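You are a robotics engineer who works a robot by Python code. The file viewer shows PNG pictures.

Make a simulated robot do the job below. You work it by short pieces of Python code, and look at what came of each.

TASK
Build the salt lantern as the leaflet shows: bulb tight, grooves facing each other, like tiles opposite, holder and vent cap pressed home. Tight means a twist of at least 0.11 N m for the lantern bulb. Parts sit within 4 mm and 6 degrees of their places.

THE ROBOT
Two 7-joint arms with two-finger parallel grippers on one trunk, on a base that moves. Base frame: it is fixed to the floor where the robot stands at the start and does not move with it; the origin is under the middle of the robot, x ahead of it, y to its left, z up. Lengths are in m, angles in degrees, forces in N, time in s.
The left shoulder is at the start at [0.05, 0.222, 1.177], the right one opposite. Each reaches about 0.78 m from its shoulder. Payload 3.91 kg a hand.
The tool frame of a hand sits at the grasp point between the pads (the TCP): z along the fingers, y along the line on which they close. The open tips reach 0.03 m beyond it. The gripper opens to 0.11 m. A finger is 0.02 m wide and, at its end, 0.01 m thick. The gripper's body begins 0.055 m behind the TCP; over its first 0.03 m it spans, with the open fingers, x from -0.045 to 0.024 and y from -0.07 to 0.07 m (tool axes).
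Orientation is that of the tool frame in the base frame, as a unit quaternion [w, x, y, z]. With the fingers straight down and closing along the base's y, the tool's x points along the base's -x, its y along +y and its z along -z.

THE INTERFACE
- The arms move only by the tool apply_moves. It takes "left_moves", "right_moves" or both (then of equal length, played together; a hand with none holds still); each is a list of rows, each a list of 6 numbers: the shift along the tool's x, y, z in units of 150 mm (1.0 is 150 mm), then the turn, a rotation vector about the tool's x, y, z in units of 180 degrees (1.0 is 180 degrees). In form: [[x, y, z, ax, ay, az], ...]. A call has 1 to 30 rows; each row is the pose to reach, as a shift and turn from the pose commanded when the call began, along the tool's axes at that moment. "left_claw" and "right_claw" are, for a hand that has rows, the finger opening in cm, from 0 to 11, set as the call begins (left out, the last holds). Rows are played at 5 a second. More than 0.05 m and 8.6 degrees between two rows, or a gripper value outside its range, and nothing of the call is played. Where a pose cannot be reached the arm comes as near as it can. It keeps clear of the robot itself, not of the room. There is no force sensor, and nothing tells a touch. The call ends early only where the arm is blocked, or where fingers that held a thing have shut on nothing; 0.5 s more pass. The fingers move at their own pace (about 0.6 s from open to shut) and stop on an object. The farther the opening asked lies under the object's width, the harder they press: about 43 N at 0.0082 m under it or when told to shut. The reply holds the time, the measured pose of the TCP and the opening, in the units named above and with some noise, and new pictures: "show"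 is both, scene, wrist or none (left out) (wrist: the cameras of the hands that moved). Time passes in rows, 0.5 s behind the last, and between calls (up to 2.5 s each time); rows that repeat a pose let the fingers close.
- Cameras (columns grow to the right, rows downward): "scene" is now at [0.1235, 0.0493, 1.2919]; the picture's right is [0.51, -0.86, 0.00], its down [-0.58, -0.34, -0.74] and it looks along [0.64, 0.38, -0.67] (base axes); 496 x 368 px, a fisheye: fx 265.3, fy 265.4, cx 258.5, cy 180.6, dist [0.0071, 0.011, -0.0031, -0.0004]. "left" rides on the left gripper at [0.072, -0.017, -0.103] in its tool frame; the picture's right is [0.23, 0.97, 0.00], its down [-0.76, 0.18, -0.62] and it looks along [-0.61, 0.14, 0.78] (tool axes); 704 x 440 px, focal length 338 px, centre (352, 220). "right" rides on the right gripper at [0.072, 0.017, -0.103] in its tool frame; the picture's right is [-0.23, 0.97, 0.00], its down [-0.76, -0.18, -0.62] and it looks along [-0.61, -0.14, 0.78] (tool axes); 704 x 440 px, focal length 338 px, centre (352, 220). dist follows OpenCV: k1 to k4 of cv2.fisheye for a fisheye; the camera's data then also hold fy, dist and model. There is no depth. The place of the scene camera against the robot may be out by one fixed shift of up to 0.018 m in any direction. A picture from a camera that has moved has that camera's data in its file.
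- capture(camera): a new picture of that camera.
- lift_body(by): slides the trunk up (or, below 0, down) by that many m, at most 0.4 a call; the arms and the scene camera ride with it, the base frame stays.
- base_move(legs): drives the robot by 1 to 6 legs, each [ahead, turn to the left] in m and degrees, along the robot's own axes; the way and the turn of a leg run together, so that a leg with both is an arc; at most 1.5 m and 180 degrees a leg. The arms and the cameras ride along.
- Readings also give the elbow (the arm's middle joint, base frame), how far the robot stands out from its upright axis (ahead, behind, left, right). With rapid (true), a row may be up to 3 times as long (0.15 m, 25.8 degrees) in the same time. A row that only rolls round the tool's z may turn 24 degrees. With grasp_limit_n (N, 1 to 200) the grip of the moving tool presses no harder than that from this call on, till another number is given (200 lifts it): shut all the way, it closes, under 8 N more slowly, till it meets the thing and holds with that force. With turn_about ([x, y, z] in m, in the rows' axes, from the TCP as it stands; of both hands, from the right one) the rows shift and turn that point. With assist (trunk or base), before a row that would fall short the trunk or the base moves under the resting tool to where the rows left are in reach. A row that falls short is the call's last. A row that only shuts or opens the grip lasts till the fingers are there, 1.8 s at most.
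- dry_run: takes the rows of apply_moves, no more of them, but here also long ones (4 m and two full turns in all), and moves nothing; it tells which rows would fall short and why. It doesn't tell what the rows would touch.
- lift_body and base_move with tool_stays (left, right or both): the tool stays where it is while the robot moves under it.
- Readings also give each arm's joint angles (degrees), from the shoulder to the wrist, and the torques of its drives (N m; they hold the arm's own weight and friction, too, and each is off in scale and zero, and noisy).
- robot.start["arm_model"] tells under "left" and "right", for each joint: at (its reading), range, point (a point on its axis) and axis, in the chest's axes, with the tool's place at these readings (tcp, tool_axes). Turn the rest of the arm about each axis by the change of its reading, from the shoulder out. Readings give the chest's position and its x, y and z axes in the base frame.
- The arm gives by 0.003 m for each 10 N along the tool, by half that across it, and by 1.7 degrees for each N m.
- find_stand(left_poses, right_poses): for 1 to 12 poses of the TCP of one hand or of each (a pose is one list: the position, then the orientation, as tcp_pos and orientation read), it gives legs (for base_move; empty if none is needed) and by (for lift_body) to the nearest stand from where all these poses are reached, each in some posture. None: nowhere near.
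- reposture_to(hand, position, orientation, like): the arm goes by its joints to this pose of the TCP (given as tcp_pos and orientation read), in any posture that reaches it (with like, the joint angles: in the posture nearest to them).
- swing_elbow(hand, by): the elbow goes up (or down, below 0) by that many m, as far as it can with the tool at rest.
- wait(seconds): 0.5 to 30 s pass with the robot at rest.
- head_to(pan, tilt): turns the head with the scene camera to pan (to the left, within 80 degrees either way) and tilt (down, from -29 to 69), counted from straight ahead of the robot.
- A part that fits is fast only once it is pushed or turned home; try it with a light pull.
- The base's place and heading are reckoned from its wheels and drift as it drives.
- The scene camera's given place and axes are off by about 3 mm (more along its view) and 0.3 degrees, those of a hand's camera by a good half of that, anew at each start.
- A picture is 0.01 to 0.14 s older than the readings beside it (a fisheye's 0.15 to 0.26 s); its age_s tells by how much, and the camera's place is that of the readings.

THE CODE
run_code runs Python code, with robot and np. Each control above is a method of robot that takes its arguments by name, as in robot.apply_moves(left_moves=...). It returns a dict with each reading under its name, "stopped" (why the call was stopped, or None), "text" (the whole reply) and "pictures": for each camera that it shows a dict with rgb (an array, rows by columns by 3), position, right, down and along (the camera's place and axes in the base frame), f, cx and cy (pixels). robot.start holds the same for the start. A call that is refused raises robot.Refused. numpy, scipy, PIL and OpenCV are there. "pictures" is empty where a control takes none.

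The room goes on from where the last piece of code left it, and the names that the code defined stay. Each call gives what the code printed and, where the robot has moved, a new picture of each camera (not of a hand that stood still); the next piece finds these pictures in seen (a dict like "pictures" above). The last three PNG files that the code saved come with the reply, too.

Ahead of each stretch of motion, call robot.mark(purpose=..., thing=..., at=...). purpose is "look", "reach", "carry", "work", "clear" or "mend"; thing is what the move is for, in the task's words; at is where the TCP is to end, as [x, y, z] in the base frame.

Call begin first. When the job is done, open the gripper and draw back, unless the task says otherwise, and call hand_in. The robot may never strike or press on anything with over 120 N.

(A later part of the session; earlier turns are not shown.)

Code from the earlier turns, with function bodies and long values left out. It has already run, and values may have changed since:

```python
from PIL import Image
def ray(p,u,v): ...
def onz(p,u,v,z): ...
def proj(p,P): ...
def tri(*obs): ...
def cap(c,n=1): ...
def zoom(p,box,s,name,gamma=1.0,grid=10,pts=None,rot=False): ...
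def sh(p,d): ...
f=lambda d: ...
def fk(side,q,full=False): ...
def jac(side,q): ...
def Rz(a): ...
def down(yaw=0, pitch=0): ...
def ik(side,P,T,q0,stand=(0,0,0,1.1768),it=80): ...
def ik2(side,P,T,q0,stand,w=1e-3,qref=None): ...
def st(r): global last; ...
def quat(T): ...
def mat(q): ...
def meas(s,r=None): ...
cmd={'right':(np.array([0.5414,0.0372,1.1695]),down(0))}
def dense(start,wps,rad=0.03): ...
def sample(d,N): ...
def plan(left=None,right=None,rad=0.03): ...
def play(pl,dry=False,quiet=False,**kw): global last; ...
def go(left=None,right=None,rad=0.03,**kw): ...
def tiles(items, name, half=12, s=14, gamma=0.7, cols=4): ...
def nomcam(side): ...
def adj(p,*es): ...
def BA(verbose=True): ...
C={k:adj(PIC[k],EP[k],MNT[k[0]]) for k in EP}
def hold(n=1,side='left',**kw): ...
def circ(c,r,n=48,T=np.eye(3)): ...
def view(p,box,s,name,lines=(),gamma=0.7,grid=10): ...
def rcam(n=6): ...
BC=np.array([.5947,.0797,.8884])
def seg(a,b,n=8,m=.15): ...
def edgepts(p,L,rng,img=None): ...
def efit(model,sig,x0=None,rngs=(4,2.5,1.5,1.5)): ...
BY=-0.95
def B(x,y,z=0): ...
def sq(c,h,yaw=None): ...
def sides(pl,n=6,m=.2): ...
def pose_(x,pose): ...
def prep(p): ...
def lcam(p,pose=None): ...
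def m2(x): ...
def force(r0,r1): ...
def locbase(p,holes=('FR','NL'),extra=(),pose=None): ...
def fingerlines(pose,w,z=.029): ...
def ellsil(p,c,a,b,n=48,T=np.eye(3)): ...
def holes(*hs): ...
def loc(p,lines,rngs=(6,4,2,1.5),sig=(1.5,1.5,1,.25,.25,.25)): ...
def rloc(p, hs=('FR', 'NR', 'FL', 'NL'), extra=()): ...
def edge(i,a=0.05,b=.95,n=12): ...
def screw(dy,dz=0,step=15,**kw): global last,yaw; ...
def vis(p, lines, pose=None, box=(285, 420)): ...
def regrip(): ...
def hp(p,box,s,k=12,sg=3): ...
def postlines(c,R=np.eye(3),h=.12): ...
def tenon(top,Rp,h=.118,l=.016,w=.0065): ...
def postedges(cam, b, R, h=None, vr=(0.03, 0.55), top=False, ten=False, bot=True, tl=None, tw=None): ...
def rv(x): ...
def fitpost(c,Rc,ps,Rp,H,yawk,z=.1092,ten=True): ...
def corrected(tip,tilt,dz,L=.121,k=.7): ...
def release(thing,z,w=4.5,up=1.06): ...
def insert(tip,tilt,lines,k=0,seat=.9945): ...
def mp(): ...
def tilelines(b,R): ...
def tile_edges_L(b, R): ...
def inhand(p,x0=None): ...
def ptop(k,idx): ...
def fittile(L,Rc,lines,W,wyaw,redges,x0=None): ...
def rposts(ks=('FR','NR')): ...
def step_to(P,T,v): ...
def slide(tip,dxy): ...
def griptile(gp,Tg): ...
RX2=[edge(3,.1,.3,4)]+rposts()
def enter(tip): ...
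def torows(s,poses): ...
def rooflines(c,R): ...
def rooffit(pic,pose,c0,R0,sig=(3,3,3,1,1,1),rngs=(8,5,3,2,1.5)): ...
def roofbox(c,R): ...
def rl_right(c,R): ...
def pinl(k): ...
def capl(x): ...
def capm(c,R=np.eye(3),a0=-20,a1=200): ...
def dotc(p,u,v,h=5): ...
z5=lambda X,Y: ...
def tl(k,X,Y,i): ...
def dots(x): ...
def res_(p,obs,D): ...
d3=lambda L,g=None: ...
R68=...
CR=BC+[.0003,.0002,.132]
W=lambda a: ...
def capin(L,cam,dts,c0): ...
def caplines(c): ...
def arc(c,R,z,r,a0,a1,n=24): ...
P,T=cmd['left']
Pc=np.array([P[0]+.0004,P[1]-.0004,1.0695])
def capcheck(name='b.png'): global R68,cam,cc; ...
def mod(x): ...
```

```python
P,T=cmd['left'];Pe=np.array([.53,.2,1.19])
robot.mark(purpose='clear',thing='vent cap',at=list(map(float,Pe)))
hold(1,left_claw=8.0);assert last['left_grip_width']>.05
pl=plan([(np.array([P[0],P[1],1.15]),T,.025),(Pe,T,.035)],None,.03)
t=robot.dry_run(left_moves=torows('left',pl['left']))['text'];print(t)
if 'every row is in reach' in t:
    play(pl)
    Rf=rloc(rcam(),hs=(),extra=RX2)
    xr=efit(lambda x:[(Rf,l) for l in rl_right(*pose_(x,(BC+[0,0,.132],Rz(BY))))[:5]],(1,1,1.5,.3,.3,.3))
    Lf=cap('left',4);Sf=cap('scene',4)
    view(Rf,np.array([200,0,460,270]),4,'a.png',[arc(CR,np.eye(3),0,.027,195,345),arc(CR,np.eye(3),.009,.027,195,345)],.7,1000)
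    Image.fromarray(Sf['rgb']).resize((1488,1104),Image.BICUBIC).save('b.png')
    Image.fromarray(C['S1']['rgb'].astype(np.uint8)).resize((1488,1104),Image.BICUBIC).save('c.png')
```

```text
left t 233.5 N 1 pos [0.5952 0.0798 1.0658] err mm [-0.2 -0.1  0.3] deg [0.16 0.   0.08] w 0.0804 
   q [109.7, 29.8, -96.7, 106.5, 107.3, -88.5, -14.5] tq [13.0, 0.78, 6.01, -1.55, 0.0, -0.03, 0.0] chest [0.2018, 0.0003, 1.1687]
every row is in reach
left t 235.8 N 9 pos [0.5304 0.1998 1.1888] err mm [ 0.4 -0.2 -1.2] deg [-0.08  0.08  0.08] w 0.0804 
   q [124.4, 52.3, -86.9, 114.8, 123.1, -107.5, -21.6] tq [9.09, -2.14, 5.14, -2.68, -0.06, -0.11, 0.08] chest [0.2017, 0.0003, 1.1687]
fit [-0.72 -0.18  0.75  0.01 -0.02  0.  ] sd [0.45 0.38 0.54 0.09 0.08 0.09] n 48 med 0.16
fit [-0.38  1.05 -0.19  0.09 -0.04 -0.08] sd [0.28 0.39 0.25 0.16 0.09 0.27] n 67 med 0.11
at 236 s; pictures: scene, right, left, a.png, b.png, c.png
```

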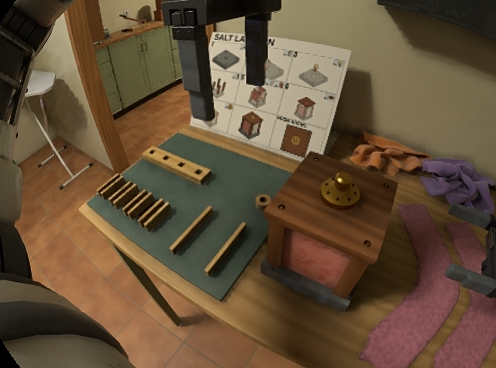

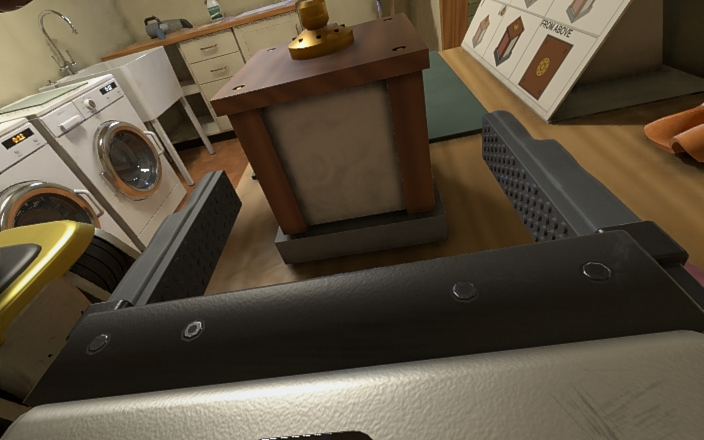

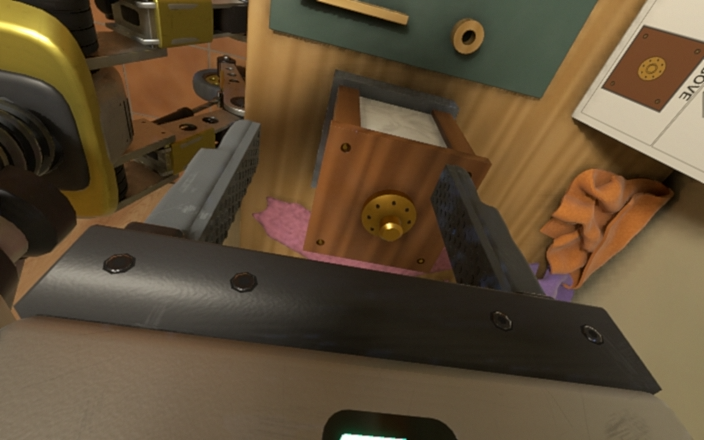

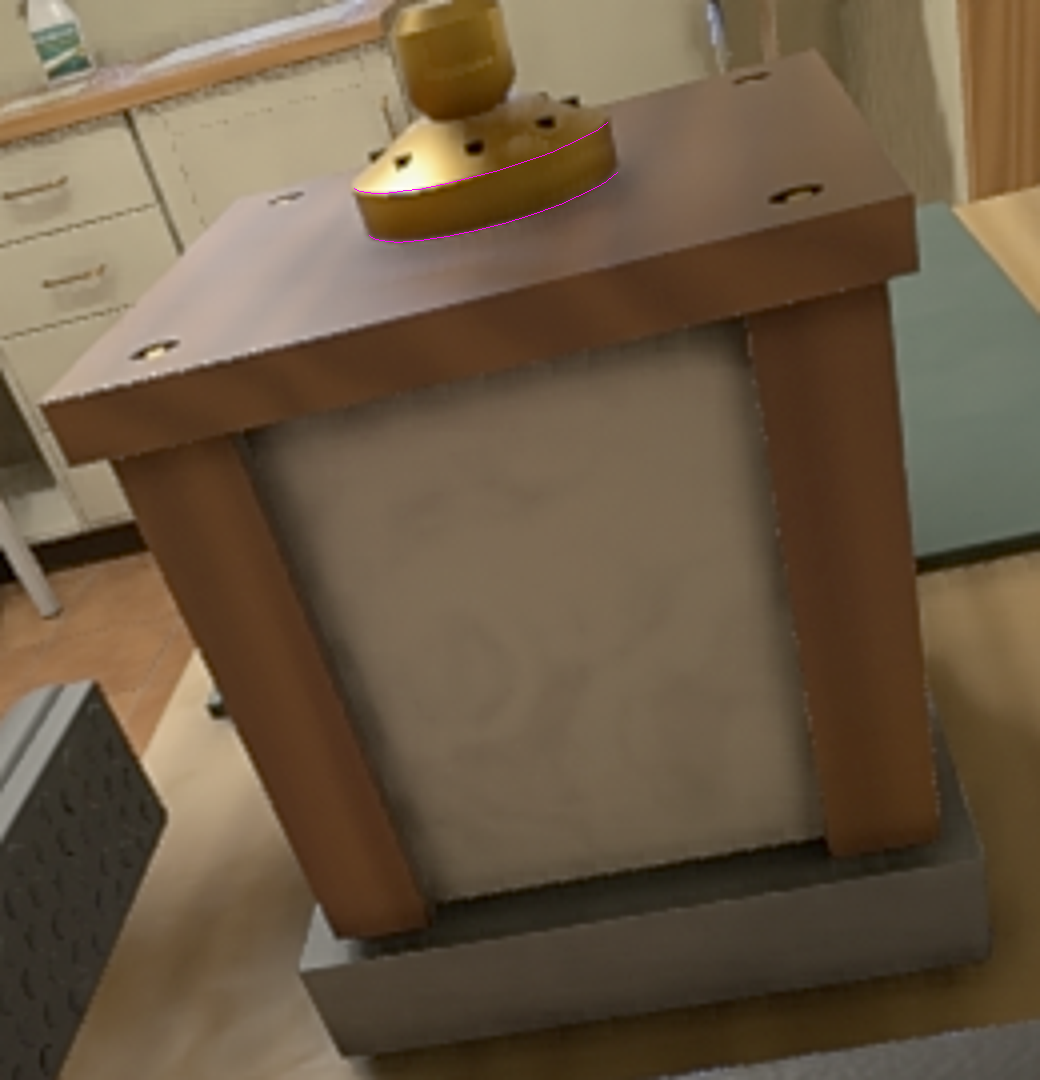

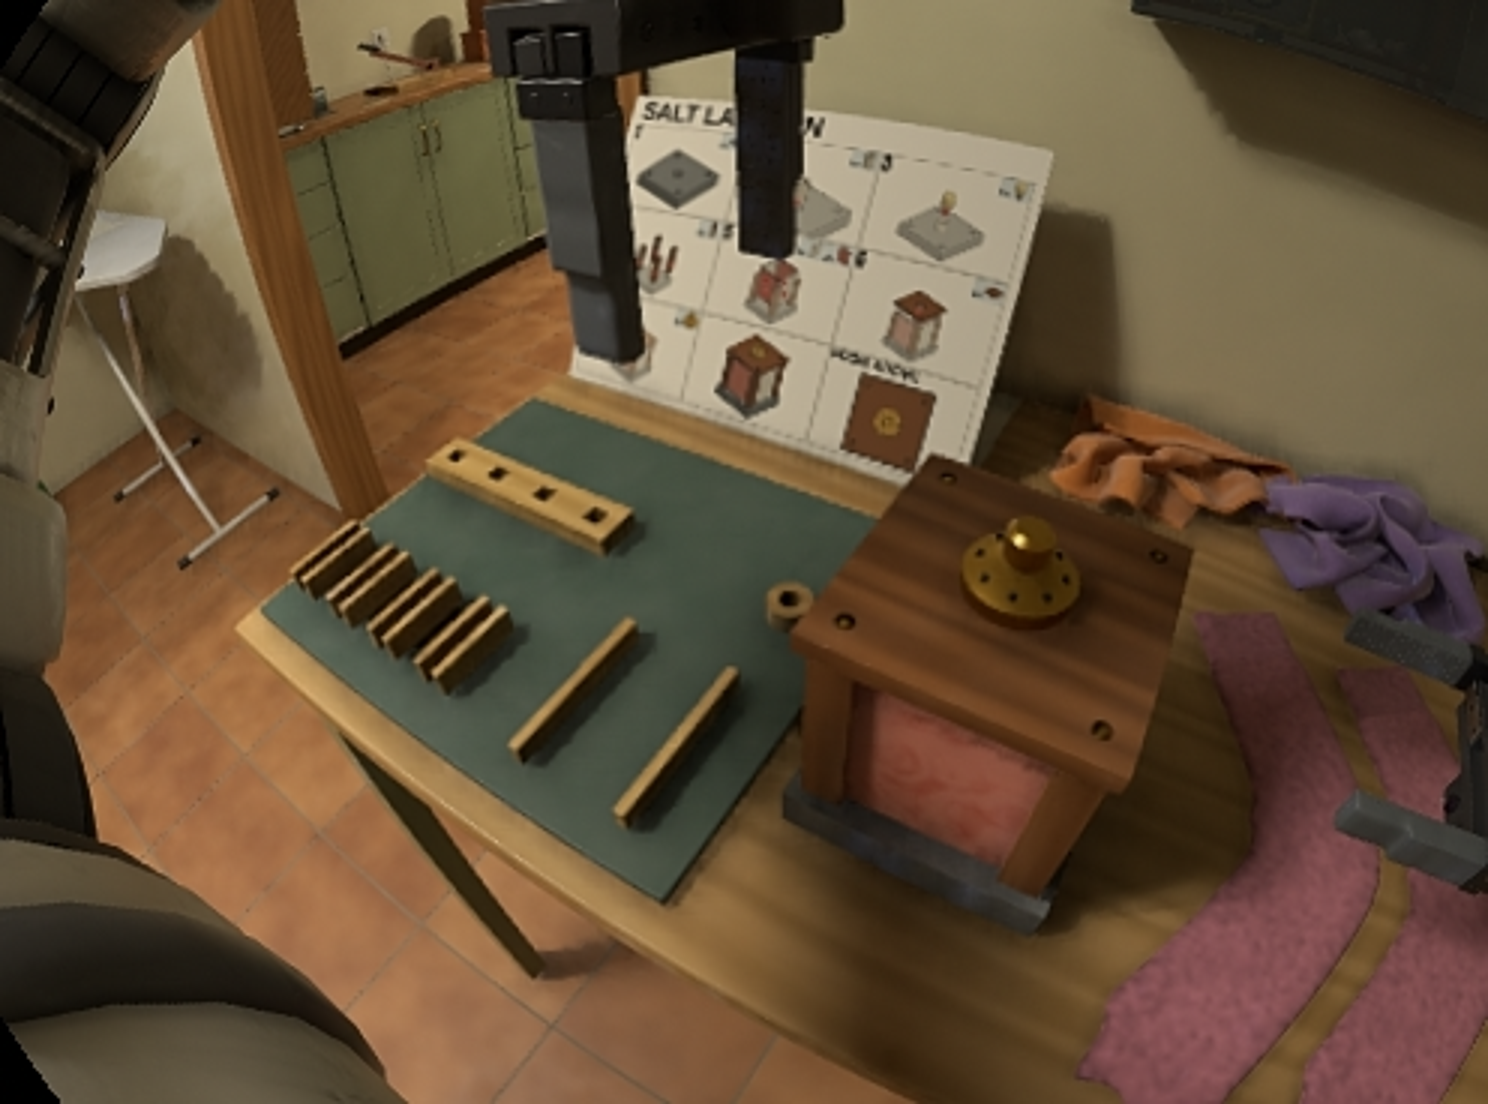

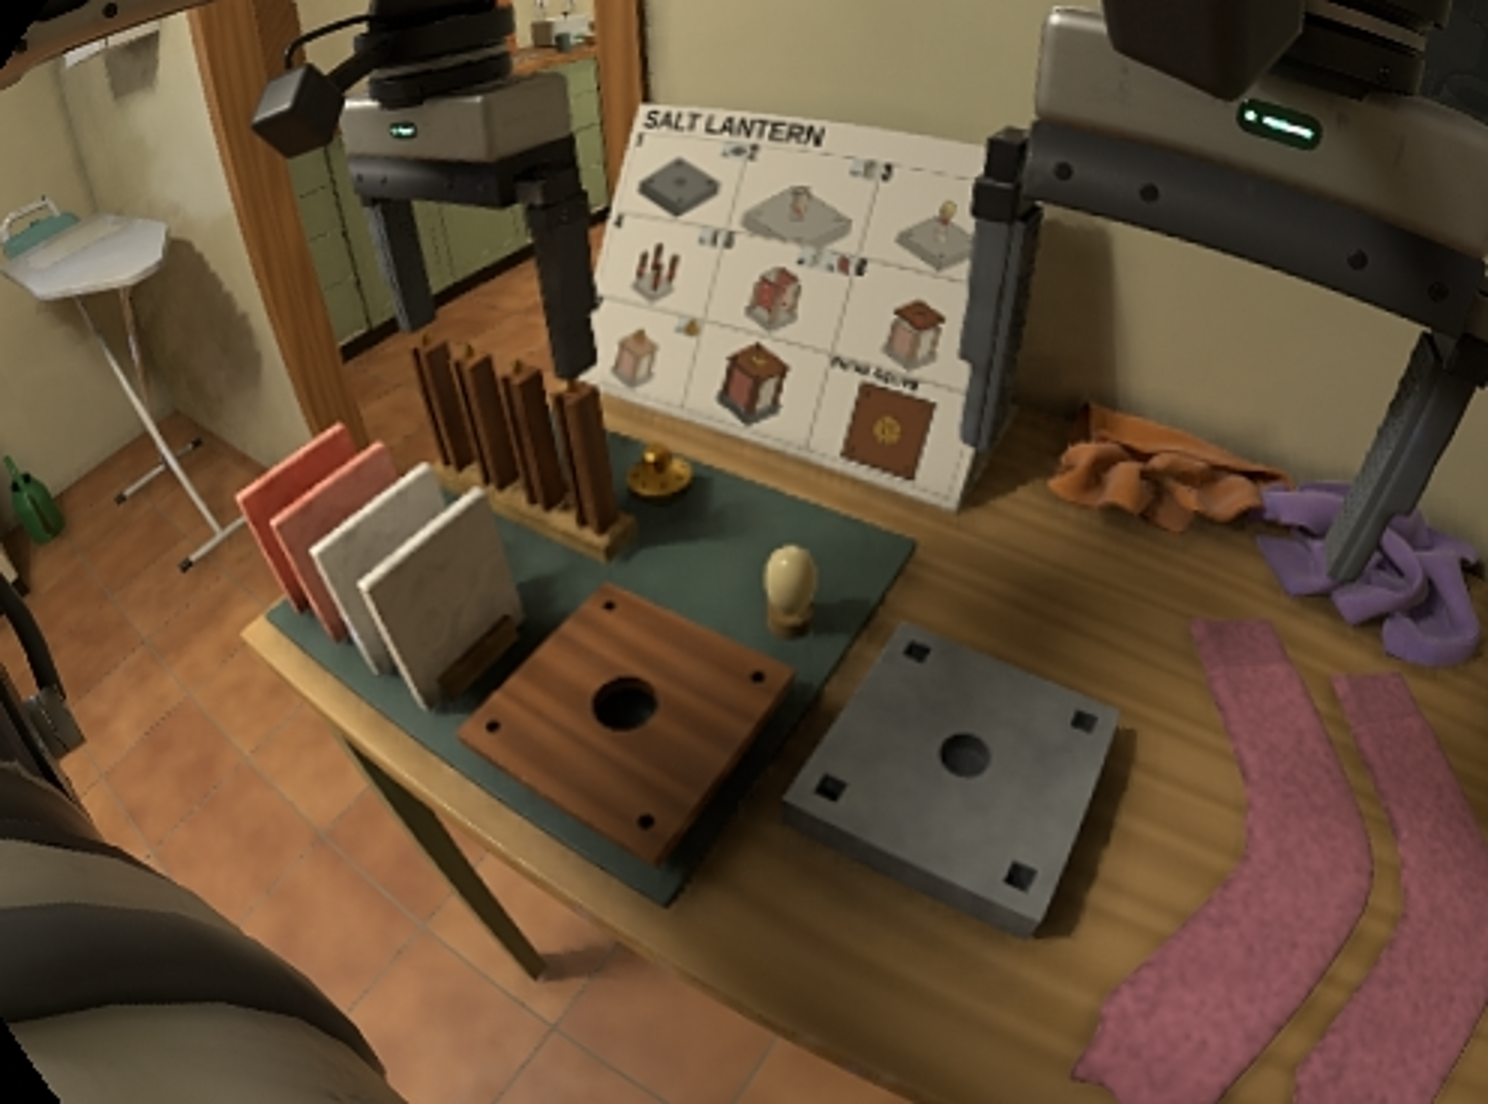

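Request:
hand_in()

```text
Handed in.
```

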